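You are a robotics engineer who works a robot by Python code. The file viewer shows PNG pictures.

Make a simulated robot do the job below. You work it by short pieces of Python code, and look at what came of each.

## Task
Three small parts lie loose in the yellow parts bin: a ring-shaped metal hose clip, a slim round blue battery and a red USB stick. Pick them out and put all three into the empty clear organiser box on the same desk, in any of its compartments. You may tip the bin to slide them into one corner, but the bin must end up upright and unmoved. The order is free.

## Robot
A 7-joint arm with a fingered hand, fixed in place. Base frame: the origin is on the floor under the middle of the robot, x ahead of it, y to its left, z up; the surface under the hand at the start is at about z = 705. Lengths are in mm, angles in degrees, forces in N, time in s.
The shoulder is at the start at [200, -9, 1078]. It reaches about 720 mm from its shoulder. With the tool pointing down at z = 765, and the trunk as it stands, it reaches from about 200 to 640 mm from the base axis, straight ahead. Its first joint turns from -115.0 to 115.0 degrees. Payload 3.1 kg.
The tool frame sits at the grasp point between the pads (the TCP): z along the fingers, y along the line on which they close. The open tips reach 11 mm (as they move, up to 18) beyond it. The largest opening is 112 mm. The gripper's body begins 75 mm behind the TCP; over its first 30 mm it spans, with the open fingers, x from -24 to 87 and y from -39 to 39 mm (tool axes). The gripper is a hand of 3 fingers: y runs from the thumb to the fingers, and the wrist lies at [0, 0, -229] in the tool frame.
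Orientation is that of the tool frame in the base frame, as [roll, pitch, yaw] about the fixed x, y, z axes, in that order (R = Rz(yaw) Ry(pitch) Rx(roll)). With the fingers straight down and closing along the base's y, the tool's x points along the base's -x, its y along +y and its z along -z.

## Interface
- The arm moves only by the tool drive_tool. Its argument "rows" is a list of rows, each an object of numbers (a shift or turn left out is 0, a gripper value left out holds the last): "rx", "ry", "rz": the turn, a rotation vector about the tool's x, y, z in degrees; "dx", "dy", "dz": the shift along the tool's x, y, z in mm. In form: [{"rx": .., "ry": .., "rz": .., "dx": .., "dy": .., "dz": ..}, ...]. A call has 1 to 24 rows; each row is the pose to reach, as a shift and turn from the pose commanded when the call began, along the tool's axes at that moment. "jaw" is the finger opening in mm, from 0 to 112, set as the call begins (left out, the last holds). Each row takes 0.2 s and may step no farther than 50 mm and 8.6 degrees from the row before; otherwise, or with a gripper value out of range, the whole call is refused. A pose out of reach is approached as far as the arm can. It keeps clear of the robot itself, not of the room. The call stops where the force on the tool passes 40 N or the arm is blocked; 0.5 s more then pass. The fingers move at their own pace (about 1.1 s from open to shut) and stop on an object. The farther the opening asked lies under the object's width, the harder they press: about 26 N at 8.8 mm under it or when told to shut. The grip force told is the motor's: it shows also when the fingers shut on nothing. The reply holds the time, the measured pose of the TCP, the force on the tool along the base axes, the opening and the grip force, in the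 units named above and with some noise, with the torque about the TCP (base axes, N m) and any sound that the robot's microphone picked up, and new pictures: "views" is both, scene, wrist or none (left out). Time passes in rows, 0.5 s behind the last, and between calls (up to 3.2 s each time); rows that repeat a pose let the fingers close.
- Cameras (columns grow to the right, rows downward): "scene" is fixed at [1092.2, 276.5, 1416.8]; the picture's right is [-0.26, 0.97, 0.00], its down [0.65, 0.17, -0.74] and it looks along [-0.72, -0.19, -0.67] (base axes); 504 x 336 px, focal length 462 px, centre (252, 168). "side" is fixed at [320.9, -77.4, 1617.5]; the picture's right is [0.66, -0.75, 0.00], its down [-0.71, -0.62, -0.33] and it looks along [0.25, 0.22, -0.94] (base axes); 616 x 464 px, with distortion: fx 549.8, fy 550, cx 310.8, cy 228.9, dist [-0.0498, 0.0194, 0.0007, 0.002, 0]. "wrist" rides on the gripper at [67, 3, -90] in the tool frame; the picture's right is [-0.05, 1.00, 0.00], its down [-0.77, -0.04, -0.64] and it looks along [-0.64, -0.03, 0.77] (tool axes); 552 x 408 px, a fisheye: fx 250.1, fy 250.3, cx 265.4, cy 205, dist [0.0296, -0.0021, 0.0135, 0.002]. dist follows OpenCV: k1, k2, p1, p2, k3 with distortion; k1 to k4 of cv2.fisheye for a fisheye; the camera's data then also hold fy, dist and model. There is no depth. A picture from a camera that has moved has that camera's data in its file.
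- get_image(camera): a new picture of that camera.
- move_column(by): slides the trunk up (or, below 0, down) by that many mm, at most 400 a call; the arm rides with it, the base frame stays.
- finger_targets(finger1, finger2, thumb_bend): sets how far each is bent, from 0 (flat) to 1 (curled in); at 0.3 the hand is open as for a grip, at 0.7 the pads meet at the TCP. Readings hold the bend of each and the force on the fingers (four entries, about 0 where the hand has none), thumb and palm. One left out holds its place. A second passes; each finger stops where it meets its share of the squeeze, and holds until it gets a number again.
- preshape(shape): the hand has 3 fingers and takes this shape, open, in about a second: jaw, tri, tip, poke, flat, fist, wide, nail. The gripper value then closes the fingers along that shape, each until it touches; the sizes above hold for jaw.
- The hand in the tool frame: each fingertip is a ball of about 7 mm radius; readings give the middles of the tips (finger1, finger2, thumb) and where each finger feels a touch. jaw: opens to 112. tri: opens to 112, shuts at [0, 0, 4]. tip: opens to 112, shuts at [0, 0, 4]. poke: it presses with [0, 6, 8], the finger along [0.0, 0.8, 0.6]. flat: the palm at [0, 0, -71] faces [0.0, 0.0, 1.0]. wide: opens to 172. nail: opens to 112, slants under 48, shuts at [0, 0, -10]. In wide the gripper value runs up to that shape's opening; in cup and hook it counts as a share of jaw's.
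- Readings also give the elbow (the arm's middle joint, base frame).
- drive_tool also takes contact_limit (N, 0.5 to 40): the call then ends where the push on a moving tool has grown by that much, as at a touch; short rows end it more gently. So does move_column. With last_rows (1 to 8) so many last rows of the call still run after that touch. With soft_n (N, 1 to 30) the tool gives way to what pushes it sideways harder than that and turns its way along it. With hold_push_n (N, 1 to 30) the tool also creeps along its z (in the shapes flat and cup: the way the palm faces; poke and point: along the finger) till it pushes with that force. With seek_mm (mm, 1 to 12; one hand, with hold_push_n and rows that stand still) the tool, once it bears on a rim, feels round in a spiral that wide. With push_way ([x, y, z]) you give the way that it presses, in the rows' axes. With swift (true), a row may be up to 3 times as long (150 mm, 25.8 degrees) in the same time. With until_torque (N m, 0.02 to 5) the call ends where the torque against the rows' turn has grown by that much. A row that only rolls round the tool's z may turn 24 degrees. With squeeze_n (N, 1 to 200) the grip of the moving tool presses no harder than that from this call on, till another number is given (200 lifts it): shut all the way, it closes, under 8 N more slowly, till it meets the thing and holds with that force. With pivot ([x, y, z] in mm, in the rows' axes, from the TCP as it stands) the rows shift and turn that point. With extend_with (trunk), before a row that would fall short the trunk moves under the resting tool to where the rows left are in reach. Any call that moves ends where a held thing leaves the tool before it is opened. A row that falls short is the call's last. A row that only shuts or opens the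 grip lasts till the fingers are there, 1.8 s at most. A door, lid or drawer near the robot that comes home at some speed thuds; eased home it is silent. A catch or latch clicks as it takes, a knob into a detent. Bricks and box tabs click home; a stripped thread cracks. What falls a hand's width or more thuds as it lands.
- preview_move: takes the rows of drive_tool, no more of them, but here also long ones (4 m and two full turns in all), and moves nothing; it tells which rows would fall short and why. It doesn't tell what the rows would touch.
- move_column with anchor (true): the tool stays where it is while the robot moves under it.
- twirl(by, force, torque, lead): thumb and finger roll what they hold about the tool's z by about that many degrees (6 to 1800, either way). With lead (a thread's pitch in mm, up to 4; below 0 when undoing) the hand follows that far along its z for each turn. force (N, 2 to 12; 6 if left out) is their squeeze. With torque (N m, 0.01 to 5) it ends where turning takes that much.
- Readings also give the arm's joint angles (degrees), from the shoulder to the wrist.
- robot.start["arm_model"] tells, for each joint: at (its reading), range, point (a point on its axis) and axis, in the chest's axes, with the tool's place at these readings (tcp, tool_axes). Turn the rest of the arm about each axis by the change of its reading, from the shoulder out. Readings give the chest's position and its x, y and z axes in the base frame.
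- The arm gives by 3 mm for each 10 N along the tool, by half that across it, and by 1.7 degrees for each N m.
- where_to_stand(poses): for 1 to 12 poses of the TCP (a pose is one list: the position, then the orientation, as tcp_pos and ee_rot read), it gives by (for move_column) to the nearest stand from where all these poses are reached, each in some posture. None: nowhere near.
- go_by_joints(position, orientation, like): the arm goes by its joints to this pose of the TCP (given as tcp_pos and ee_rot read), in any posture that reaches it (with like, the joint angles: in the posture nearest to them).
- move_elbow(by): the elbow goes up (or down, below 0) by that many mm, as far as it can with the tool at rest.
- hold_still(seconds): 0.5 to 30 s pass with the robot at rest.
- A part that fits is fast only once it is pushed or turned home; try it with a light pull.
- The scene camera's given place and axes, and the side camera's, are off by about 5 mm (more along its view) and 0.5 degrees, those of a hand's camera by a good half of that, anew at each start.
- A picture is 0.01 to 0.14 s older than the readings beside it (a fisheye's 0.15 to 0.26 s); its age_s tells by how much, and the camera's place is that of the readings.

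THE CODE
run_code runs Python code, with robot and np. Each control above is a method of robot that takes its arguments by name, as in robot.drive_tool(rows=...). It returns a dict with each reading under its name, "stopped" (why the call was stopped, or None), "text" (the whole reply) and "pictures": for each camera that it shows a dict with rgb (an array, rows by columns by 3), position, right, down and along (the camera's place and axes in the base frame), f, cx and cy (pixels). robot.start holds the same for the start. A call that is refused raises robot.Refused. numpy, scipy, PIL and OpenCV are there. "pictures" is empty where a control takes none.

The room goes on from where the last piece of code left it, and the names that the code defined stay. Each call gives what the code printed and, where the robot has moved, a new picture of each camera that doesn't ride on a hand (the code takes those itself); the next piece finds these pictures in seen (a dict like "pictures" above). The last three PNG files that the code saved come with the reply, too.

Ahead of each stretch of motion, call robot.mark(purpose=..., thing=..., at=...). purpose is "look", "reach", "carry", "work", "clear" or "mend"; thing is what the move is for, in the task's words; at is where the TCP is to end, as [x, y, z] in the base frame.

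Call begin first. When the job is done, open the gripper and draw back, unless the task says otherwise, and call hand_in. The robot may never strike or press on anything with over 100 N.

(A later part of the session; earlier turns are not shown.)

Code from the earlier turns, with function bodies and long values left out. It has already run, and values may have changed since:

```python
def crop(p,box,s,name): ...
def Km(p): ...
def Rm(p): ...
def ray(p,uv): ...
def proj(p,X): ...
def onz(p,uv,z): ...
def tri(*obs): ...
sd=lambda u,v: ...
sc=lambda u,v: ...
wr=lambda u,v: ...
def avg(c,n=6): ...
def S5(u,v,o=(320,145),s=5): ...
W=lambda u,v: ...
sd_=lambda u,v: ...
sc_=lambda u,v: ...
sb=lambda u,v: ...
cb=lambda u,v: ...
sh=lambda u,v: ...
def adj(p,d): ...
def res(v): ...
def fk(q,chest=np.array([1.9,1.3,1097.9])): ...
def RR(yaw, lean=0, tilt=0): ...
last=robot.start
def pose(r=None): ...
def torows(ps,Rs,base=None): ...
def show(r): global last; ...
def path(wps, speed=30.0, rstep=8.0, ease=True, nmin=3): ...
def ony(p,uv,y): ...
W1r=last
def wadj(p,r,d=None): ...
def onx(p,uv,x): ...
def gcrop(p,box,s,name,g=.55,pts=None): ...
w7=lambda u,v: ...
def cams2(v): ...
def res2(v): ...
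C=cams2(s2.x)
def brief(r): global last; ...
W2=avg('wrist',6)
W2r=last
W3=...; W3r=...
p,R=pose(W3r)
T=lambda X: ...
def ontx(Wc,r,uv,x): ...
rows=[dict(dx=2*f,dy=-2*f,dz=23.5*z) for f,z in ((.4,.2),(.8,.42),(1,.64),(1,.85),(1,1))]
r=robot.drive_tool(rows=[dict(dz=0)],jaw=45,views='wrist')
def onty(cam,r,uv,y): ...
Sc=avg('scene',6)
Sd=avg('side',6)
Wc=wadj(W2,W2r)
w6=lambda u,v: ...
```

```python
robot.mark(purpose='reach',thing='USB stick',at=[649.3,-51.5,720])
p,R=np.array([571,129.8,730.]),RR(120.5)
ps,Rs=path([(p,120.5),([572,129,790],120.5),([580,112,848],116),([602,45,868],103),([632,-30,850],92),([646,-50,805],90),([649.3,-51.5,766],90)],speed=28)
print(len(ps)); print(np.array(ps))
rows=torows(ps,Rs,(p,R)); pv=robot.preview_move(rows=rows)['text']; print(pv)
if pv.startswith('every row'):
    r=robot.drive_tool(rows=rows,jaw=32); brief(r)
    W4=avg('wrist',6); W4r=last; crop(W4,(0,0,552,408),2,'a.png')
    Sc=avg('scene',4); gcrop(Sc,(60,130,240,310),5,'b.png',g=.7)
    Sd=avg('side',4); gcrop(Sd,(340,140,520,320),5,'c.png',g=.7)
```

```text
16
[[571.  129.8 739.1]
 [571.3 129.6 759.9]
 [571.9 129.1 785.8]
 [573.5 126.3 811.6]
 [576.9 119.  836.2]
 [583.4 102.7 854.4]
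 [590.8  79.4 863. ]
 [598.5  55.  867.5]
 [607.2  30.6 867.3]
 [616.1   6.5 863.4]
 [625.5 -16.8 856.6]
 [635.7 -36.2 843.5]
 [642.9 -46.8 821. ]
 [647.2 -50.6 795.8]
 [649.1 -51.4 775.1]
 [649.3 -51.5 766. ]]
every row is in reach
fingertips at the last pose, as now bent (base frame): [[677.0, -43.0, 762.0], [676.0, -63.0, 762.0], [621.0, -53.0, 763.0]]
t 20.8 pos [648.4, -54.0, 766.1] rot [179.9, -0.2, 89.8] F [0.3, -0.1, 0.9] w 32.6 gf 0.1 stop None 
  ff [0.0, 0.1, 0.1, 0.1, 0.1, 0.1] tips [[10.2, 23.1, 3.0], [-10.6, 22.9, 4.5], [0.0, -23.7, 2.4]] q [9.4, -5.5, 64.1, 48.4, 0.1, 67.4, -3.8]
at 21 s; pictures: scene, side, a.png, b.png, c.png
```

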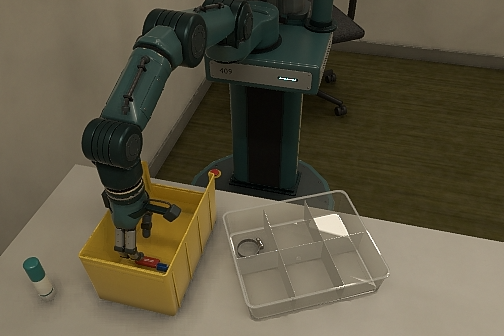

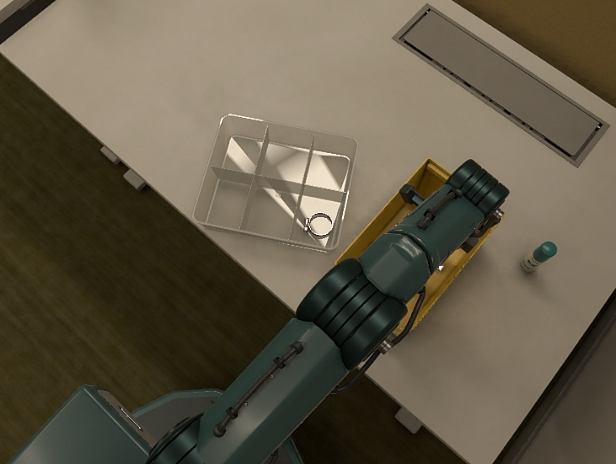

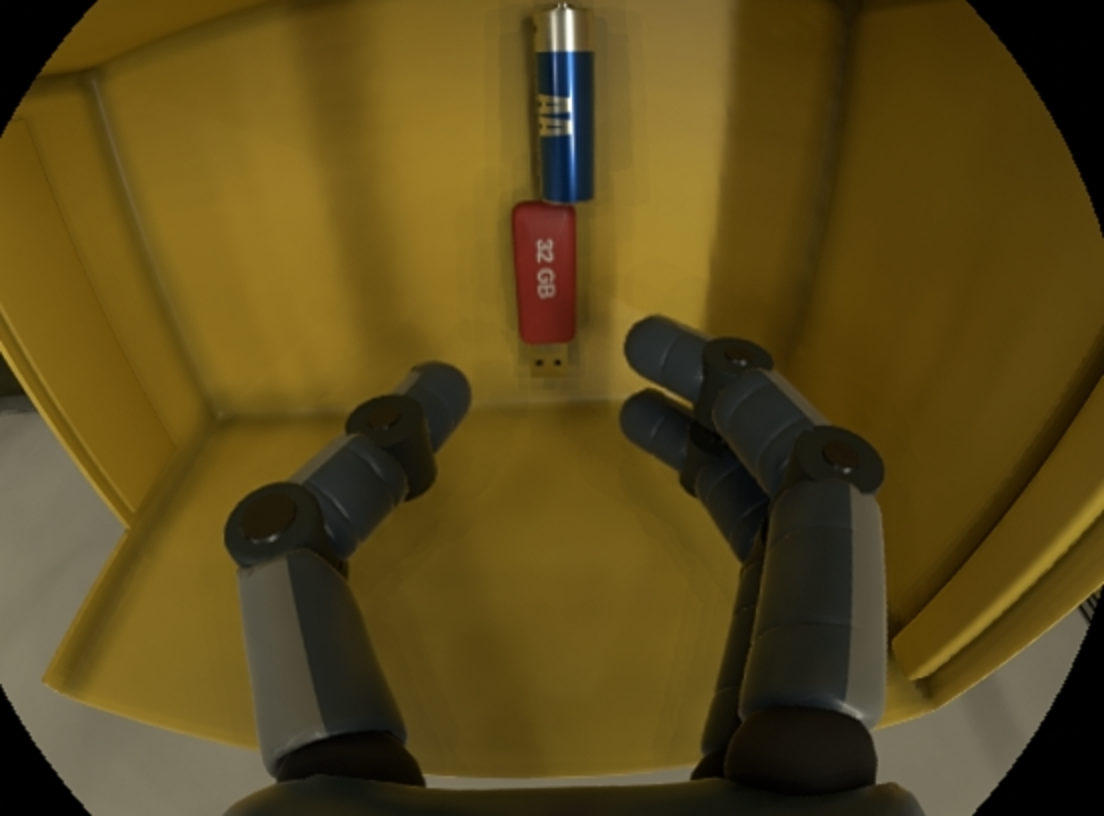

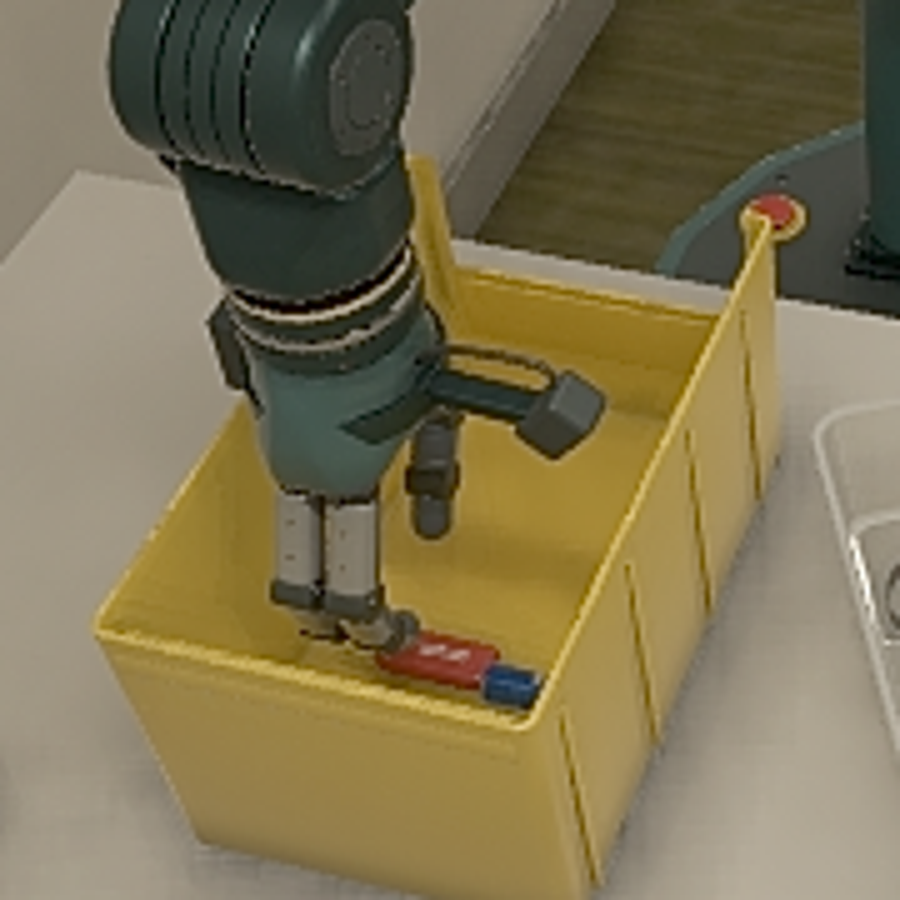

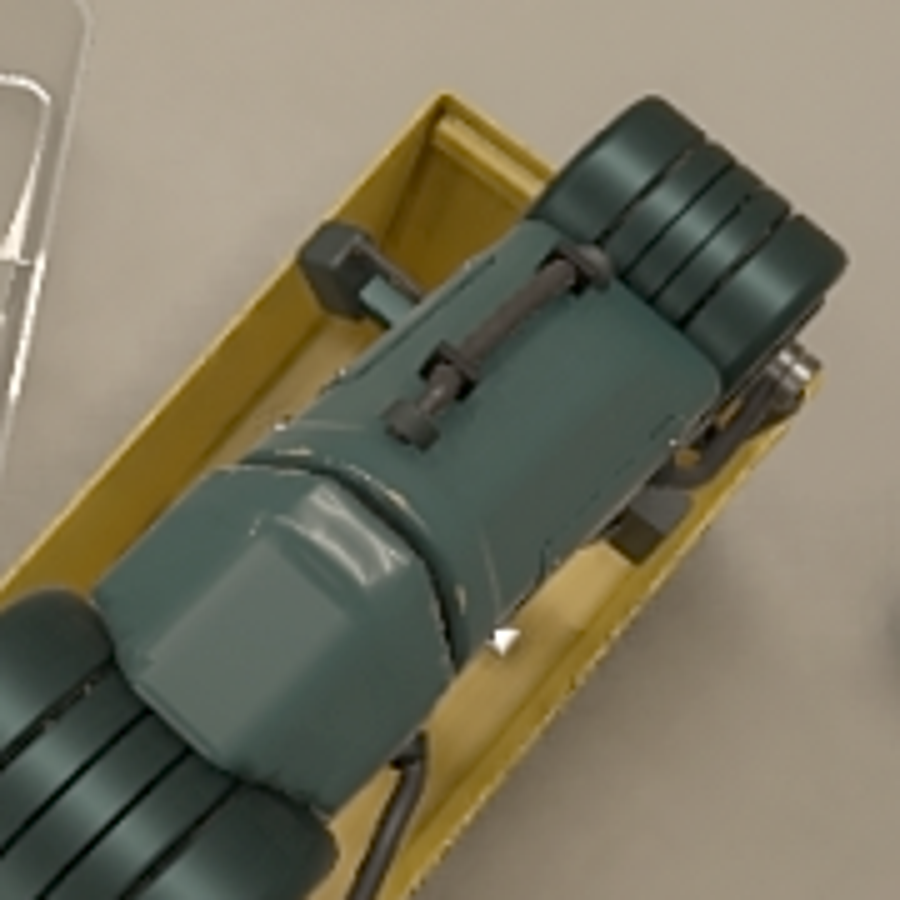

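```python
s5=lambda u,v:S5(u,v,(340,140),5); c5=lambda u,v:S5(u,v,(60,130),5)
for n,uv,z in (('camtip',(302,250),866),('camtip',(328,223),866),('box top',(692,508),887),('box bot',(640,563),858),('rimL in',(200,372),830),('rimL out',(195,365),830),('rimR in',(640,598),830),('rimR out',(648,605),830)):
    print(n,onz(C['side'],s5(*uv),z))
print('cam tip scene',onx(C['scene'],c5(605,402),645),onx(C['scene'],c5(590,430),660))
Wc=wadj(W4,W4r); p,R=pose(W4r); print(Wc['position'],p)
for n,uv,z in (('a',(513,210),716),('b',(576,212),716),('c',(521,340),716),('d',(576,338),716),('end',(545,203),718),('end2',(548,343),717),('tip',(548,377),715),('bat0',(567,200),715.5),('bat1',(563,12),715.5),('wallR floor',(550,403),708),('rimR',(560,777),830)):
    X=onz(Wc,W(*uv),z); print(n,X,R.inv().apply(X-p))
print(tri((Wc,W(546,270)),(C['w1'],w7(365,887)),(C['side'],sd_(523,545)),(C['scene'],sc_(503,660))))
print([ontx(Wc,W4r,W(*uv),x) for uv,x in (((440,393),0),((655,346),10),((648,416),-10))])
```

```text
camtip [650.1  37.8 866. ]
camtip [662.1  37.4 866. ]
box top [651.  -95.9 887. ]
box bot [640.5 -95.1 858. ]
rimL in [613.3  41.7 830. ]
rimL out [614.1  44.3 830. ]
rimR in [ 643.5 -102.3  830. ]
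rimR out [ 643.3 -105.4  830. ]
cam tip scene [645.   35.8 871.8] [660.   37.1 875.3]
[648.1  12.6 848.7] [648.4 -54.  766.1]
a [641.2 -25.7 716. ] [28.1 -7.4 50.2]
b [658.1 -26.9 716. ] [27.   9.5 50.2]
c [641.  -66.8 716. ] [-13.   -7.5  50. ]
d [658.  -66.8 716. ] [-13.    9.5  50.1]
end [649.8 -23.5 718. ] [30.3  1.2 48.2]
end2 [649.3 -67.7 717. ] [-13.8   0.8  49.1]
tip [648.9 -81.9 715. ] [-28.    0.5  51. ]
bat0 [655.7 -23.6 715.5] [30.3  7.1 50.7]
bat1 [656.   25.5 715.5] [79.4  7.2 50.9]
wallR floor [649.4 -98.2 708. ] [-44.4   1.   57.9]
rimR [648.7 -97.3 830. ] [-43.1   0.6 -64. ]
(array([649.4, -44. , 719. ]), [1.3, 0.9, 0.9, 0.6])
[array([  0. , -24.3,   6.9]), array([10. , 23.5,  8. ]), array([-10. ,  24.1,   8.4])]
at 21 s; pictures: none, as the robot has not moved
```

```python
zs=[5,10,15,20,25,30,35,39,42,44,46,48,50]
rows=[dict(dx=2*min(1,z/20),dy=.9*min(1,z/20),ry=1.2*min(1,z/20),dz=z) for z in zs]
r=robot.drive_tool(rows=rows,contact_limit=2); brief(r)
if r['tcp_pos'][2]<722:
    W5=avg('wrist',3); W5r=last
    r=robot.drive_tool(rows=[dict(dz=0)],jaw=5,squeeze_n=9); brief(r)
    crop(W5,(130,60,430,320),3,'b.png')
crop(avg('wrist',3),(130,60,430,320),3,'a.png')
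```

```text
t 23.7 pos [650.8, -50.2, 722.1] rot [180.0, -1.0, 89.8] F [-0.3, 0.2, 0.0] w 32.6 gf 0.0 stop stopped in row 12: the force on the tool changed by as much as was asked; the commanded pose now lies on the row's line, as far along as the tool got 
  ff [0.1, 0.1, 0.0, 0.0, 0.0, 0.0] tips [[10.2, 23.1, 3.0], [-10.4, 22.7, 4.0], [0.0, -23.7, 2.4]] q [9.2, -5.1, 70.4, 46.9, 1.2, 62.5, -4.5]
   stopped in row 12 the force on the tool changed by as much as was asked; the commanded pose now lies on the row's line, as far along as the tool got
at 24 s; pictures: scene, side, a.png
```

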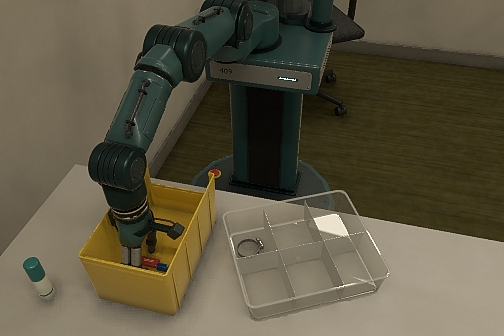

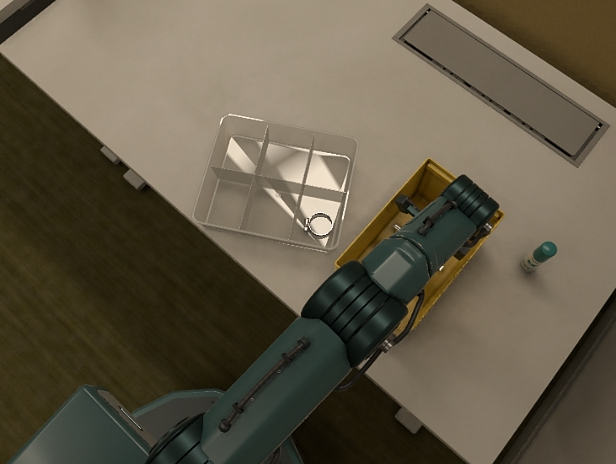

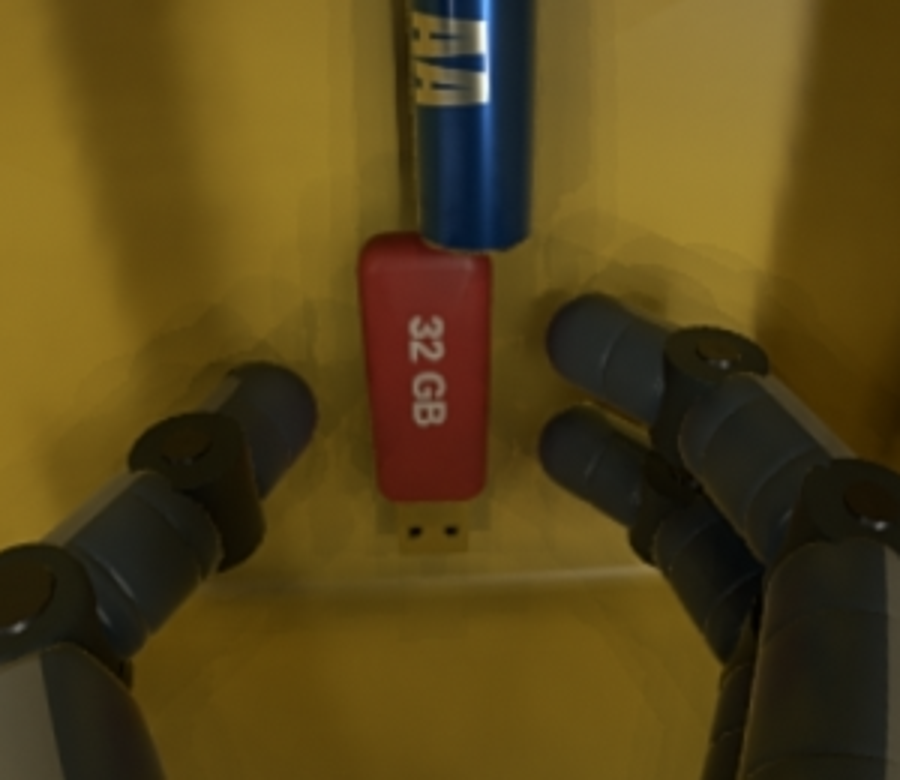

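```python
r=robot.drive_tool(rows=[dict(dz=0.7)],jaw=5,squeeze_n=9); brief(r)
W5=avg('wrist',3); crop(W5,(130,60,430,320),3,'a.png'); print(W5['position'])
```

```text
t 24.7 pos [651.0, -51.0, 721.2] rot [180.0, -1.0, 89.8] F [0.7, 0.0, 0.1] w 16.0 gf 8.8 stop None 
  ff [3.8, 4.3, 0.1, 0.0, 7.5, 0.0] tips [[9.6, 12.9, 3.9], [-10.0, 12.7, 3.9], [0.5, -14.2, 3.1]] q [9.2, -5.0, 70.8, 46.2, 1.2, 62.8, -4.6]
   touch [[10.3, 8.9, 3.4], [-9.9, 9.6, 5.4], [0.3, -9.6, 3.1]]
[654.3  15.3 812.9]
at 25 s; pictures: scene, side, a.png
```

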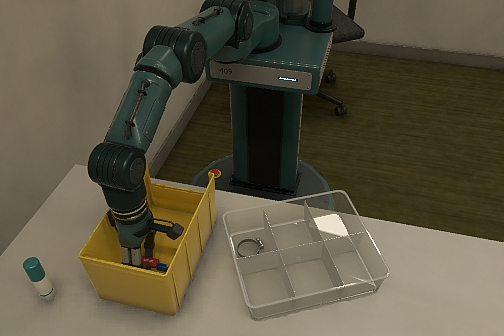

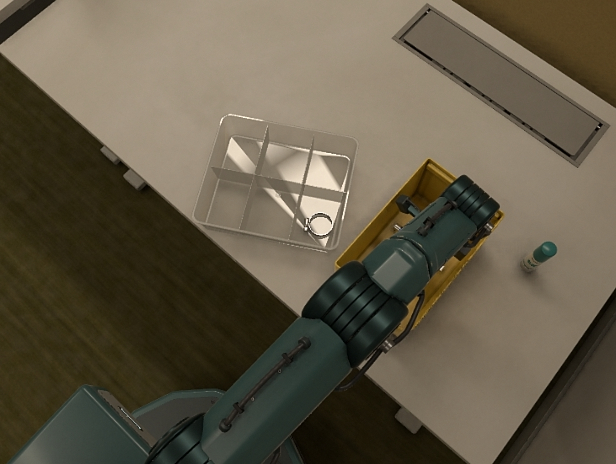

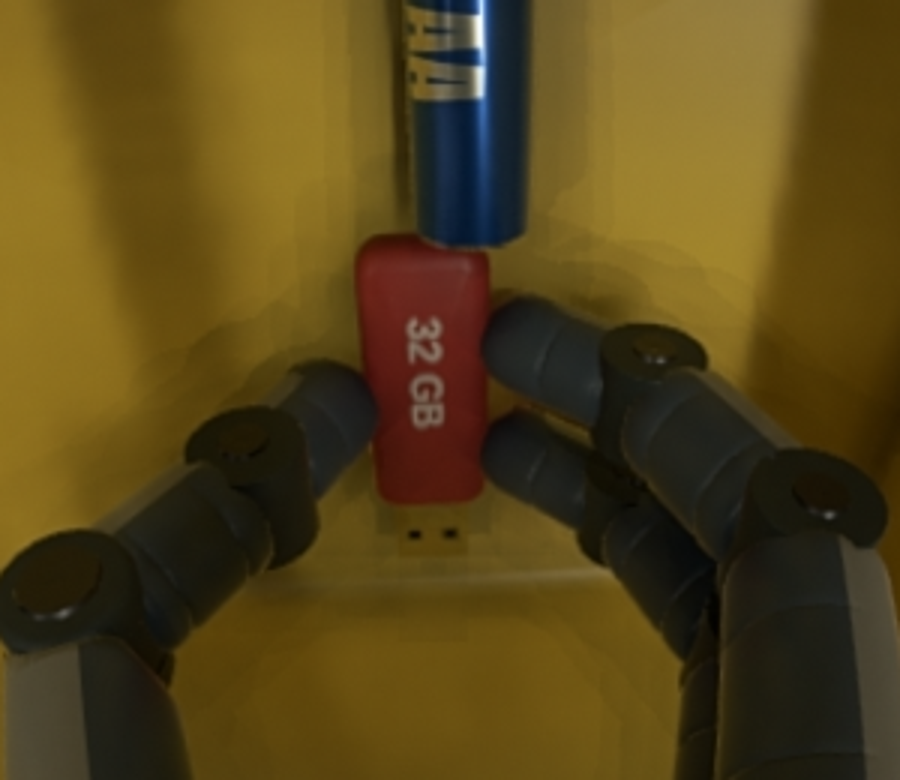

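```python
robot.mark(purpose='carry',thing='USB stick',at=[531,198,723])
p=np.array([650.8,-51,721.]); R=RR(89.8,0,1.2)
print(R.as_euler('xyz',degrees=True))
ps,Rs=path([(p,89.8,0,1.2),([650.2,-51.7,768],89.8,0,1.2),([643,-48,815],92,0,.6),([622,-18,860],98),([590,55,872],108),([548,160,835],118),([533,194,785],120),([531,198,752],120)],speed=27)
print(len(ps)); print(np.array(ps))
rows=torows(ps,Rs,(p,R)); pv=robot.preview_move(rows=rows)['text']; print(pv)
if pv.startswith('every row'):
    r=robot.drive_tool(rows=rows); brief(r)
    W6=avg('wrist',5); W6r=last; crop(W6,(0,0,552,408),2,'a.png')
```

```text
[-180.    -1.2   89.8]
19
[[650.8 -51.3 730.2]
 [650.5 -51.7 751.1]
 [649.7 -51.5 777.2]
 [645.7 -49.6 803. ]
 [639.3 -44.3 827.7]
 [630.4 -31.7 848.8]
 [619.1 -12.6 861.9]
 [608.3  10.5 867.7]
 [598.4  34.5 871. ]
 [588.5  58.7 871.9]
 [578.7  82.7 868.8]
 [569.4 106.3 862.2]
 [560.5 129.1 852.9]
 [551.9 150.8 841.1]
 [543.6 170.3 825.9]
 [536.9 185.5 805.8]
 [532.7 194.6 781.8]
 [531.2 197.6 761.1]
 [531.  198.  752. ]]
every row is in reach
fingertips at the last pose, as now bent (base frame): [[536.0, 214.0, 748.0], [546.0, 196.0, 748.0], [518.0, 191.0, 749.0]]
t 29.1 pos [530.3, 200.7, 751.8] rot [-179.7, 0.0, 119.7] F [-0.6, -0.1, -0.1] w 15.6 gf 8.9 stop None 
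  ff [4.0, 3.8, 0.1, 0.0, 7.7, 0.0] tips [[9.6, 12.9, 3.9], [-10.0, 12.7, 3.9], [0.5, -14.2, 3.1]] q [-4.9, -24.7, 46.5, 88.1, 0.1, 45.6, -0.2]
   touch [[9.9, 8.3, 4.2], [-10.1, 8.6, 3.8], [0.4, -9.4, 2.7]]
at 29 s; pictures: scene, side, a.png
```

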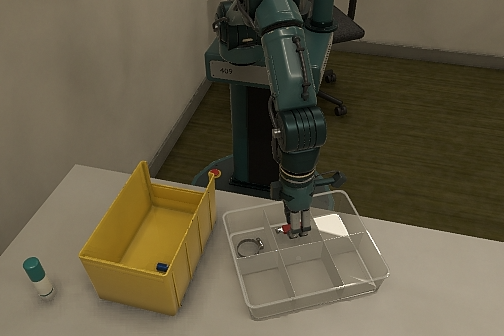

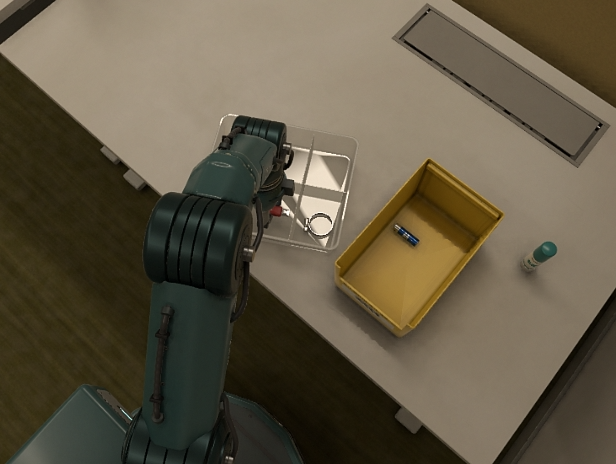

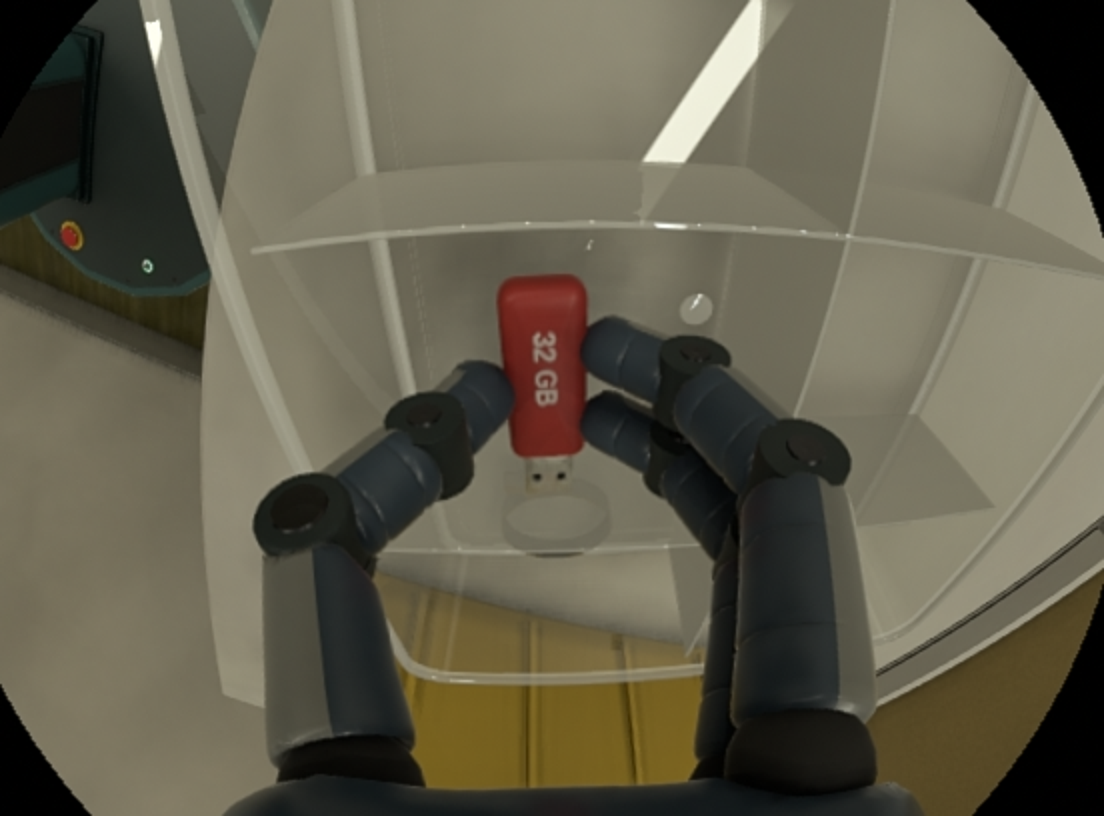

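```python
Wc=wadj(W6,W6r); p,R=pose(W6r)
for n,uv,z in (('div end',(253,251),756),('cross',(848,237),756),('ldiv',(797,412),756),('rim in',(305,465),762),('div far',(560,551),756)):
    print(n,R.inv().apply(onz(Wc,W(*uv),z)-p))
print([ontx(Wc,W6r,W(*uv),x) for uv,x in (((300,510),9),((803,447),19))])
rows=[dict(dy=-.7*min(1,z/10),dz=z) for z in (5,10,15,20,24,27,29,31,33)]
r=robot.drive_tool(rows=rows,contact_limit=2); brief(r)
if r['tcp_pos'][2]<727:
    robot.mark(purpose='clear',thing='USB stick',at=list(r['tcp_pos']))
    r=robot.drive_tool(rows=[dict(dz=0)],jaw=24); brief(r)
crop(avg('wrist',3),(0,0,552,408),2,'a.png')
Sd=avg('side',6); crop(Sd,(320,145,520,345),5,'b.png')
```

```text
div end [ 39.6 -52.4  -3.9]
cross [38.8 53.2 -4.5]
ldiv [-1.3 53.3 -4.5]
rim in [ -7.4 -54.8  -9.9]
div far [-47.5   0.9  -4.2]
[array([  9. , -40. , -36.3]), array([ 19. ,  34.1, -35.9])]
t 31.6 pos [529.4, 198.3, 719.8] rot [-179.7, 0.0, 119.7] F [-0.3, 0.3, -0.8] w 15.8 gf 8.7 stop stopped in row 9: the force on the tool changed by as much as was asked; the commanded pose now lies on the row's line, as far along as the tool got 
  ff [4.2, 3.9, 0.0, 0.0, 8.1, 0.1] tips [[9.6, 12.9, 3.9], [-10.0, 12.7, 3.9], [0.5, -14.2, 3.1]] q [-4.8, -24.5, 51.1, 88.1, 0.1, 40.9, -0.5]
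   touch [[10.1, 9.1, 3.9], [-10.1, 9.2, 4.8], [0.0, -8.4, 2.4]]
   stopped in row 9 the force on the tool changed by as much as was asked; the commanded pose now lies on the row's line, as far along as the tool got
t 32.5 pos [529.6, 198.3, 719.9] rot [-179.7, 0.0, 119.7] F [0.2, 1.3, 0.4] w 21.7 gf 0.0 stop None 
  ff [0.3, 0.1, 0.0, 0.1, 0.8, 0.0] tips [[10.3, 17.0, 4.4], [-10.0, 17.4, 3.6], [-0.1, -18.1, 2.4]] q [-4.8, -24.5, 51.1, 88.1, 0.1, 40.9, -0.5]
   mean force [0.2, 0.26, 0.24]
   touch [None, None, [0.7, -50.5, -35.0]]
at 33 s; pictures: scene, side, a.png, b.png
```

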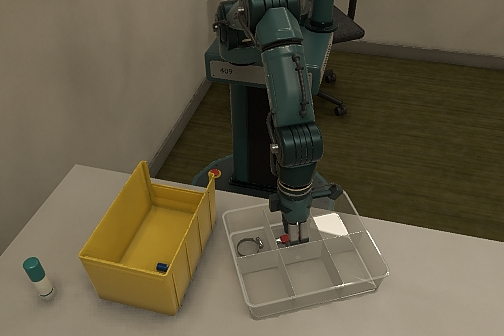

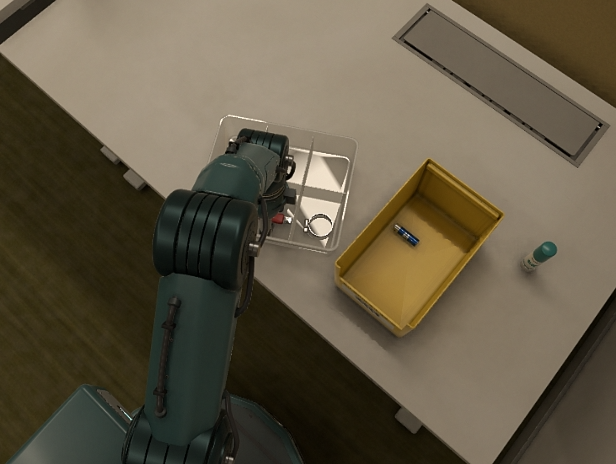

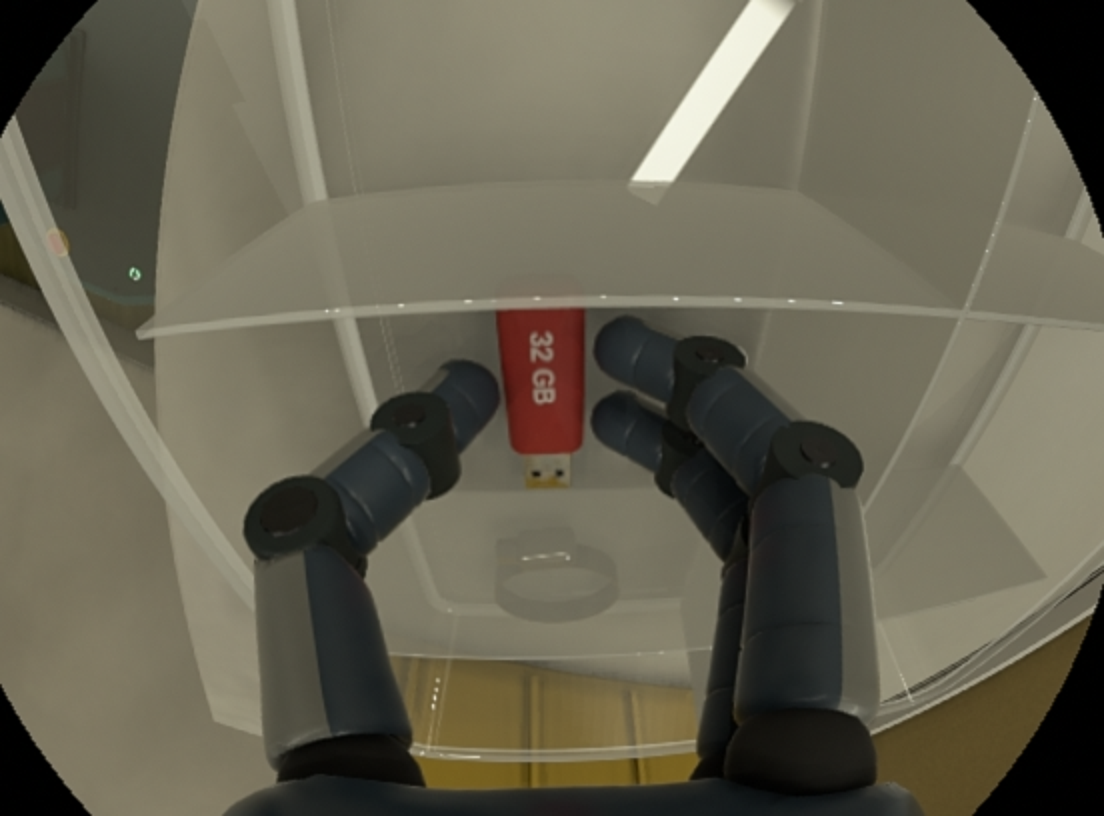

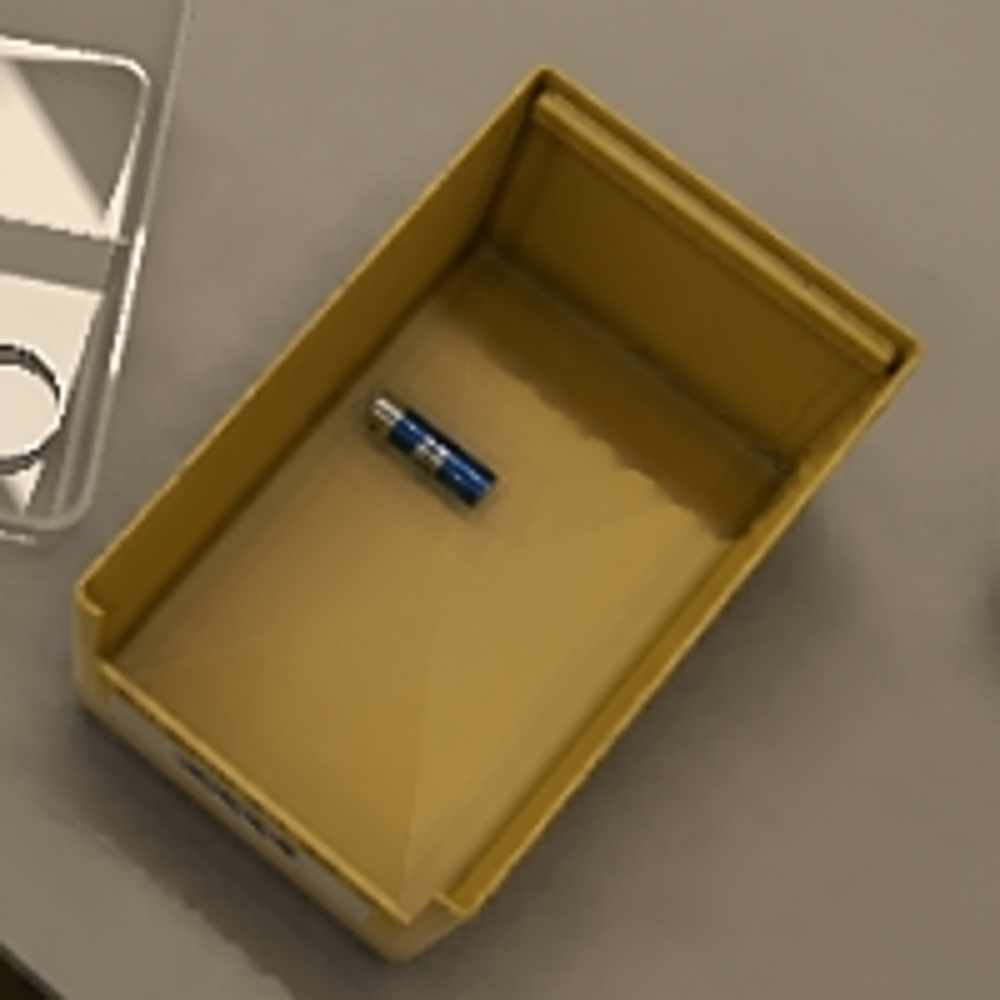

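```python
robot.mark(purpose='reach',thing='battery',at=[655.8,-7.5,720])
p=np.array([529.5,198.3,719.9]); R=RR(119.7)
ps,Rs=path([(p,119.7),([530.3,198.8,765],120.5),([538,182,815],145),([572,105,866],185),([615,30,868],222),([645,-5,825],250),([655,-7.5,788],261),([655.8,-7.5,768],262)],speed=30,rstep=8.3)
print(len(ps)); print(np.c_[np.array(ps),[x.as_euler('xyz',degrees=True)[2]%360 for x in Rs]])
print(max(np.degrees((a.inv()*b).magnitude()) for a,b in zip([R]+Rs,Rs)))
rows=torows(ps,Rs,(p,R)); pv=robot.preview_move(rows=rows)['text']; print(pv)
```

```text
22
[[529.5 198.5 729.9 119.7]
 [529.9 198.8 752.9 120.1]
 [531.4 197.2 780.7 123.7]
 [533.6 192.3 795.9 131.7]
 [536.  186.6 807.2 139.6]
 [539.2 179.2 819.2 147.6]
 [544.3 167.3 832.6 155.5]
 [550.9 151.8 845.6 163.4]
 [558.4 134.4 856.6 171.4]
 [566.3 116.8 863.9 179.3]
 [574.3 100.5 866.2 187.3]
 [583.   83.6 866.9 195.2]
 [592.5  66.2 867.5 203.1]
 [602.2  49.6 867.8 211.1]
 [611.6  34.8 868.  219. ]
 [620.5  22.2 866.  227. ]
 [629.3  10.  856.2 234.9]
 [637.8   0.  840.9 242.8]
 [645.7  -5.3 823.3 250.8]
 [653.   -7.2 800.8 258.7]
 [655.6  -7.5 778.  261.7]
 [655.8  -7.5 768.  262. ]]
7.939577362347737
every row is in reach
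fingertips at the last pose, as now bent (base frame): [[638.0, -15.0, 764.0], [641.0, 5.0, 764.0], [674.0, -10.0, 765.0]]
at 33 s; pictures: scene, side
```

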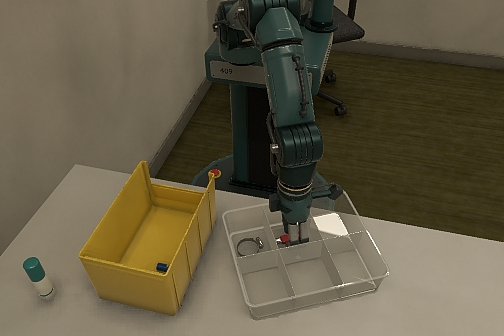

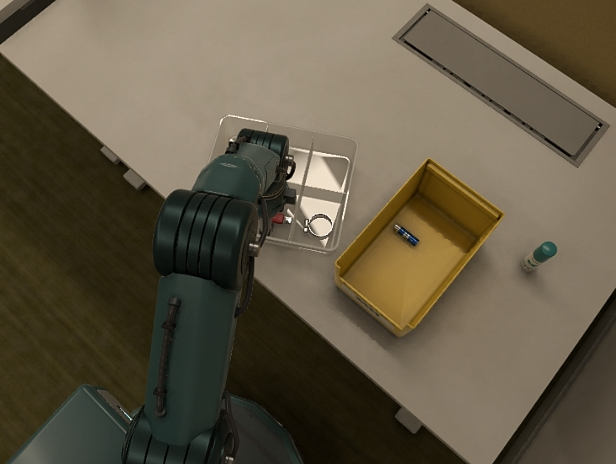

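```python
r=robot.drive_tool(rows=rows); brief(r)
W7=avg('wrist',6); W7r=last; crop(W7,(0,0,552,408),2,'a.png')
Sc=avg('scene',4); gcrop(Sc,(60,130,240,310),5,'b.png',g=.7)
Sd=avg('side',4); gcrop(Sd,(340,140,520,320),5,'c.png',g=.7)
print(W7['position'])
```

```text
t 37.4 pos [657.4, -5.7, 768.2] rot [180.0, 0.0, -97.8] F [-0.1, -0.3, -0.2] w 23.8 gf 0.1 stop None 
  ff [0.0, 0.1, 0.0, 0.1, 0.0, 0.1] tips [[9.8, 17.6, 3.3], [-10.5, 18.3, 4.4], [0.0, -19.9, 3.2]] q [12.4, -15.2, 69.2, 37.5, 0.0, 73.2, -169.4]
[646.5 -72.3 858.1]
at 37 s; pictures: scene, side, a.png, b.png, c.png
```

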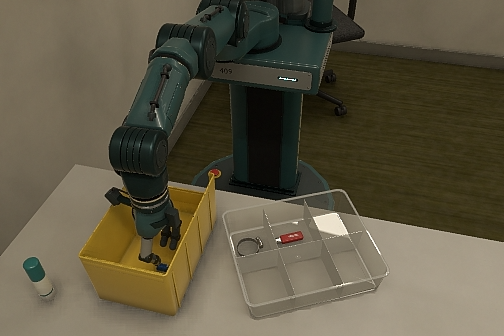

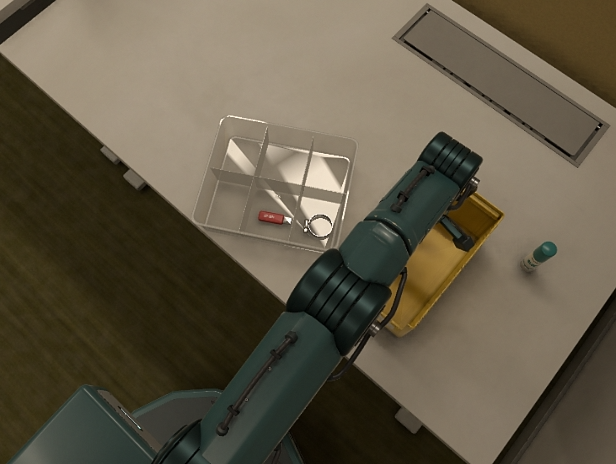

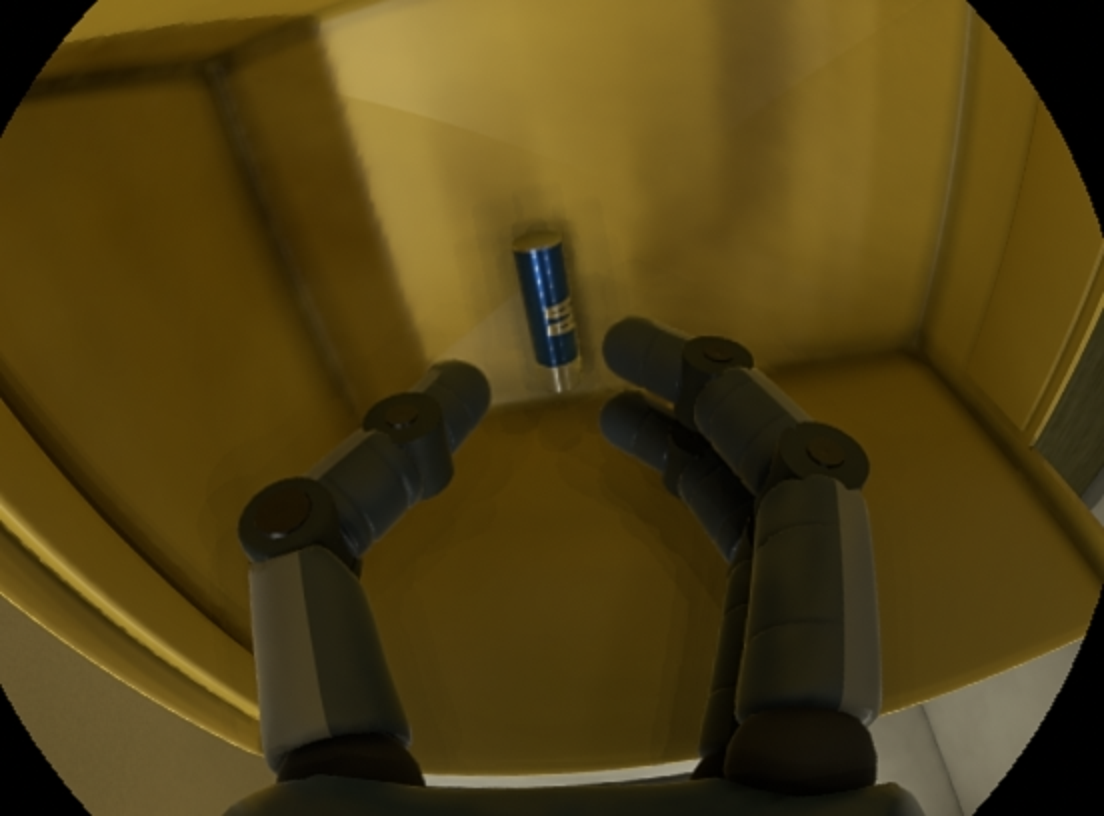

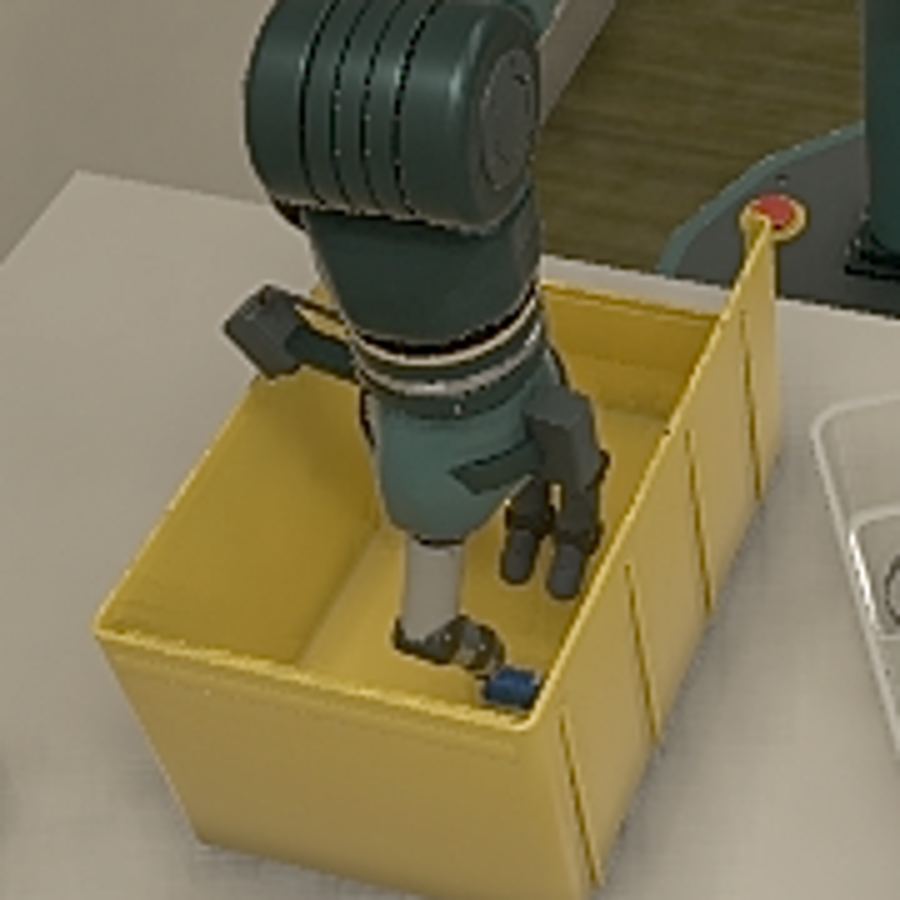

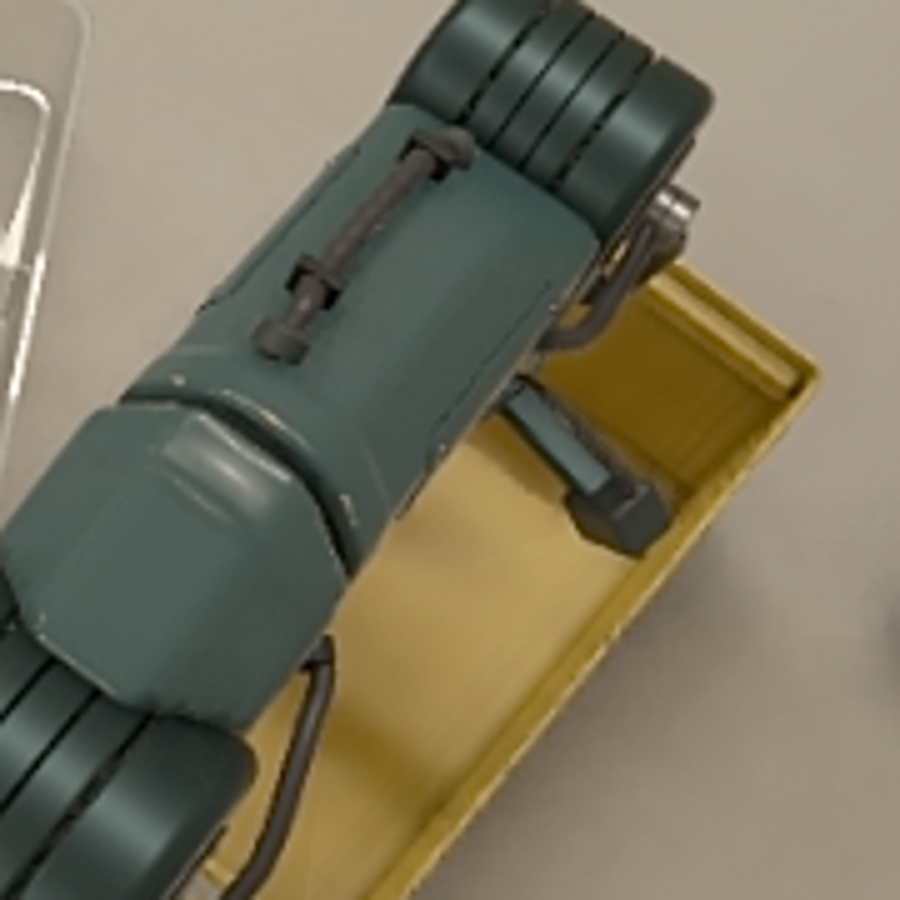

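```python
for n,uv,z in (('camtip',(637,556),868),('camtip',(671,522),868),('rimR in',(640,598),830)):
    print(n,onz(C['side'],s5(*uv),z))
print('box',[onx(C['scene'],c5(586,400),x) for x in (650,655,660)],[onx(C['scene'],c5(572,427),x) for x in (665,670)])
Wc=wadj(W7,W7r); p,R=pose(W7r)
for n,uv,z in (('bat0',(538,241),715.7),('mid',(552,315),715.7),('bat1',(566,382),715.7),('wall floor',(550,397),708),('rim',(560,773),830)):
    X=onz(Wc,W(*uv),z); print(n,X,R.inv().apply(X-p))
rows=[dict(rz=-1.5*min(1,z/20),dz=z) for z in zs]; print(robot.preview_move(rows=rows)['text'])
```

```text
camtip [637.4 -93.  868. ]
camtip [652.2 -94.4 868. ]
rimR in [ 643.5 -102.3  830. ]
box [array([650. ,  32.1, 877.1]), array([655. ,  34.9, 883.2]), array([660. ,  37.6, 889.3])] [array([665. ,  34. , 881.3]), array([670. ,  36.8, 887.6])]
bat0 [658.6 -21.6 715.7] [15.6 -3.3 52.5]
mid [658.5   2.6 715.7] [-8.4  0.1 52.5]
bat1 [657.8  28.4 715.7] [-33.8   4.2  52.5]
wall floor [664.8  39.6 708. ] [-45.9  -1.2  60.2]
rim [666.5  47.8 830. ] [-54.2  -1.7 -61.8]
every row is in reach
fingertips at the last pose, as now bent (base frame): [[637.0, -15.0, 714.0], [640.0, 5.0, 714.0], [676.0, -9.0, 715.0]]
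at 37 s; pictures: scene, side
```

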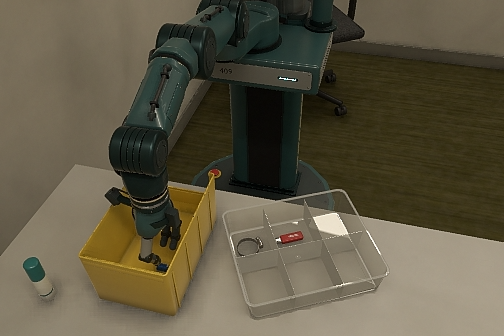

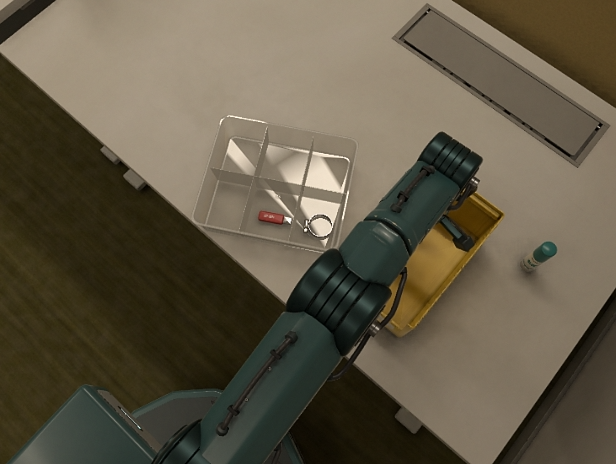

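```python
zs=[5,10,15,20,25,30,35,40,43,45,47,49,51,53]
rows=[dict(rz=-1.5*min(1,z/20),dy=-1*min(1,z/20),dz=z) for z in zs]
r=robot.drive_tool(rows=rows,contact_limit=2,jaw=29); brief(r)
W8=avg('wrist',3); crop(W8,(130,90,430,350),3,'b.png')
if r['tcp_pos'][2]<723:
    r=robot.drive_tool(rows=[dict(dz=0.5)],jaw=3,squeeze_n=9); brief(r)
    crop(avg('wrist',3),(130,90,430,350),3,'a.png')
```

```text
t 40.5 pos [657.1, -7.2, 721.0] rot [179.8, -0.2, -96.5] F [-0.2, 1.1, 0.2] w 29.6 gf 0.1 stop stopped in row 13: the force on the tool changed by as much as was asked; the commanded pose now lies on the row's line, as far along as the tool got 
  ff [0.0, 0.1, 0.1, 0.0, 0.0, 0.0] tips [[10.3, 21.1, 4.4], [-9.8, 20.5, 4.1], [0.0, -21.6, 3.2]] q [11.7, -14.4, 75.5, 36.4, -0.1, 68.2, -170.8]
   stopped in row 13 the force on the tool changed by as much as was asked; the commanded pose now lies on the row's line, as far along as the tool got
t 41.5 pos [657.5, -7.7, 721.1] rot [179.9, -0.2, -96.5] F [-0.8, 0.2, 1.9] w 11.7 gf 8.8 stop None 
  ff [1.1, 3.1, 0.0, 0.0, 3.0, 0.0] tips [[9.1, 13.1, 4.5], [-10.6, 12.3, 3.6], [0.0, -13.4, 2.8]] q [11.5, -14.1, 75.8, 35.9, -0.1, 68.4, -170.9]
   touch [[8.7, 6.2, 5.3], [-10.4, 10.2, 9.0], [-0.1, -8.4, 6.2]]
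at 42 s; pictures: scene, side, b.png, a.png
```

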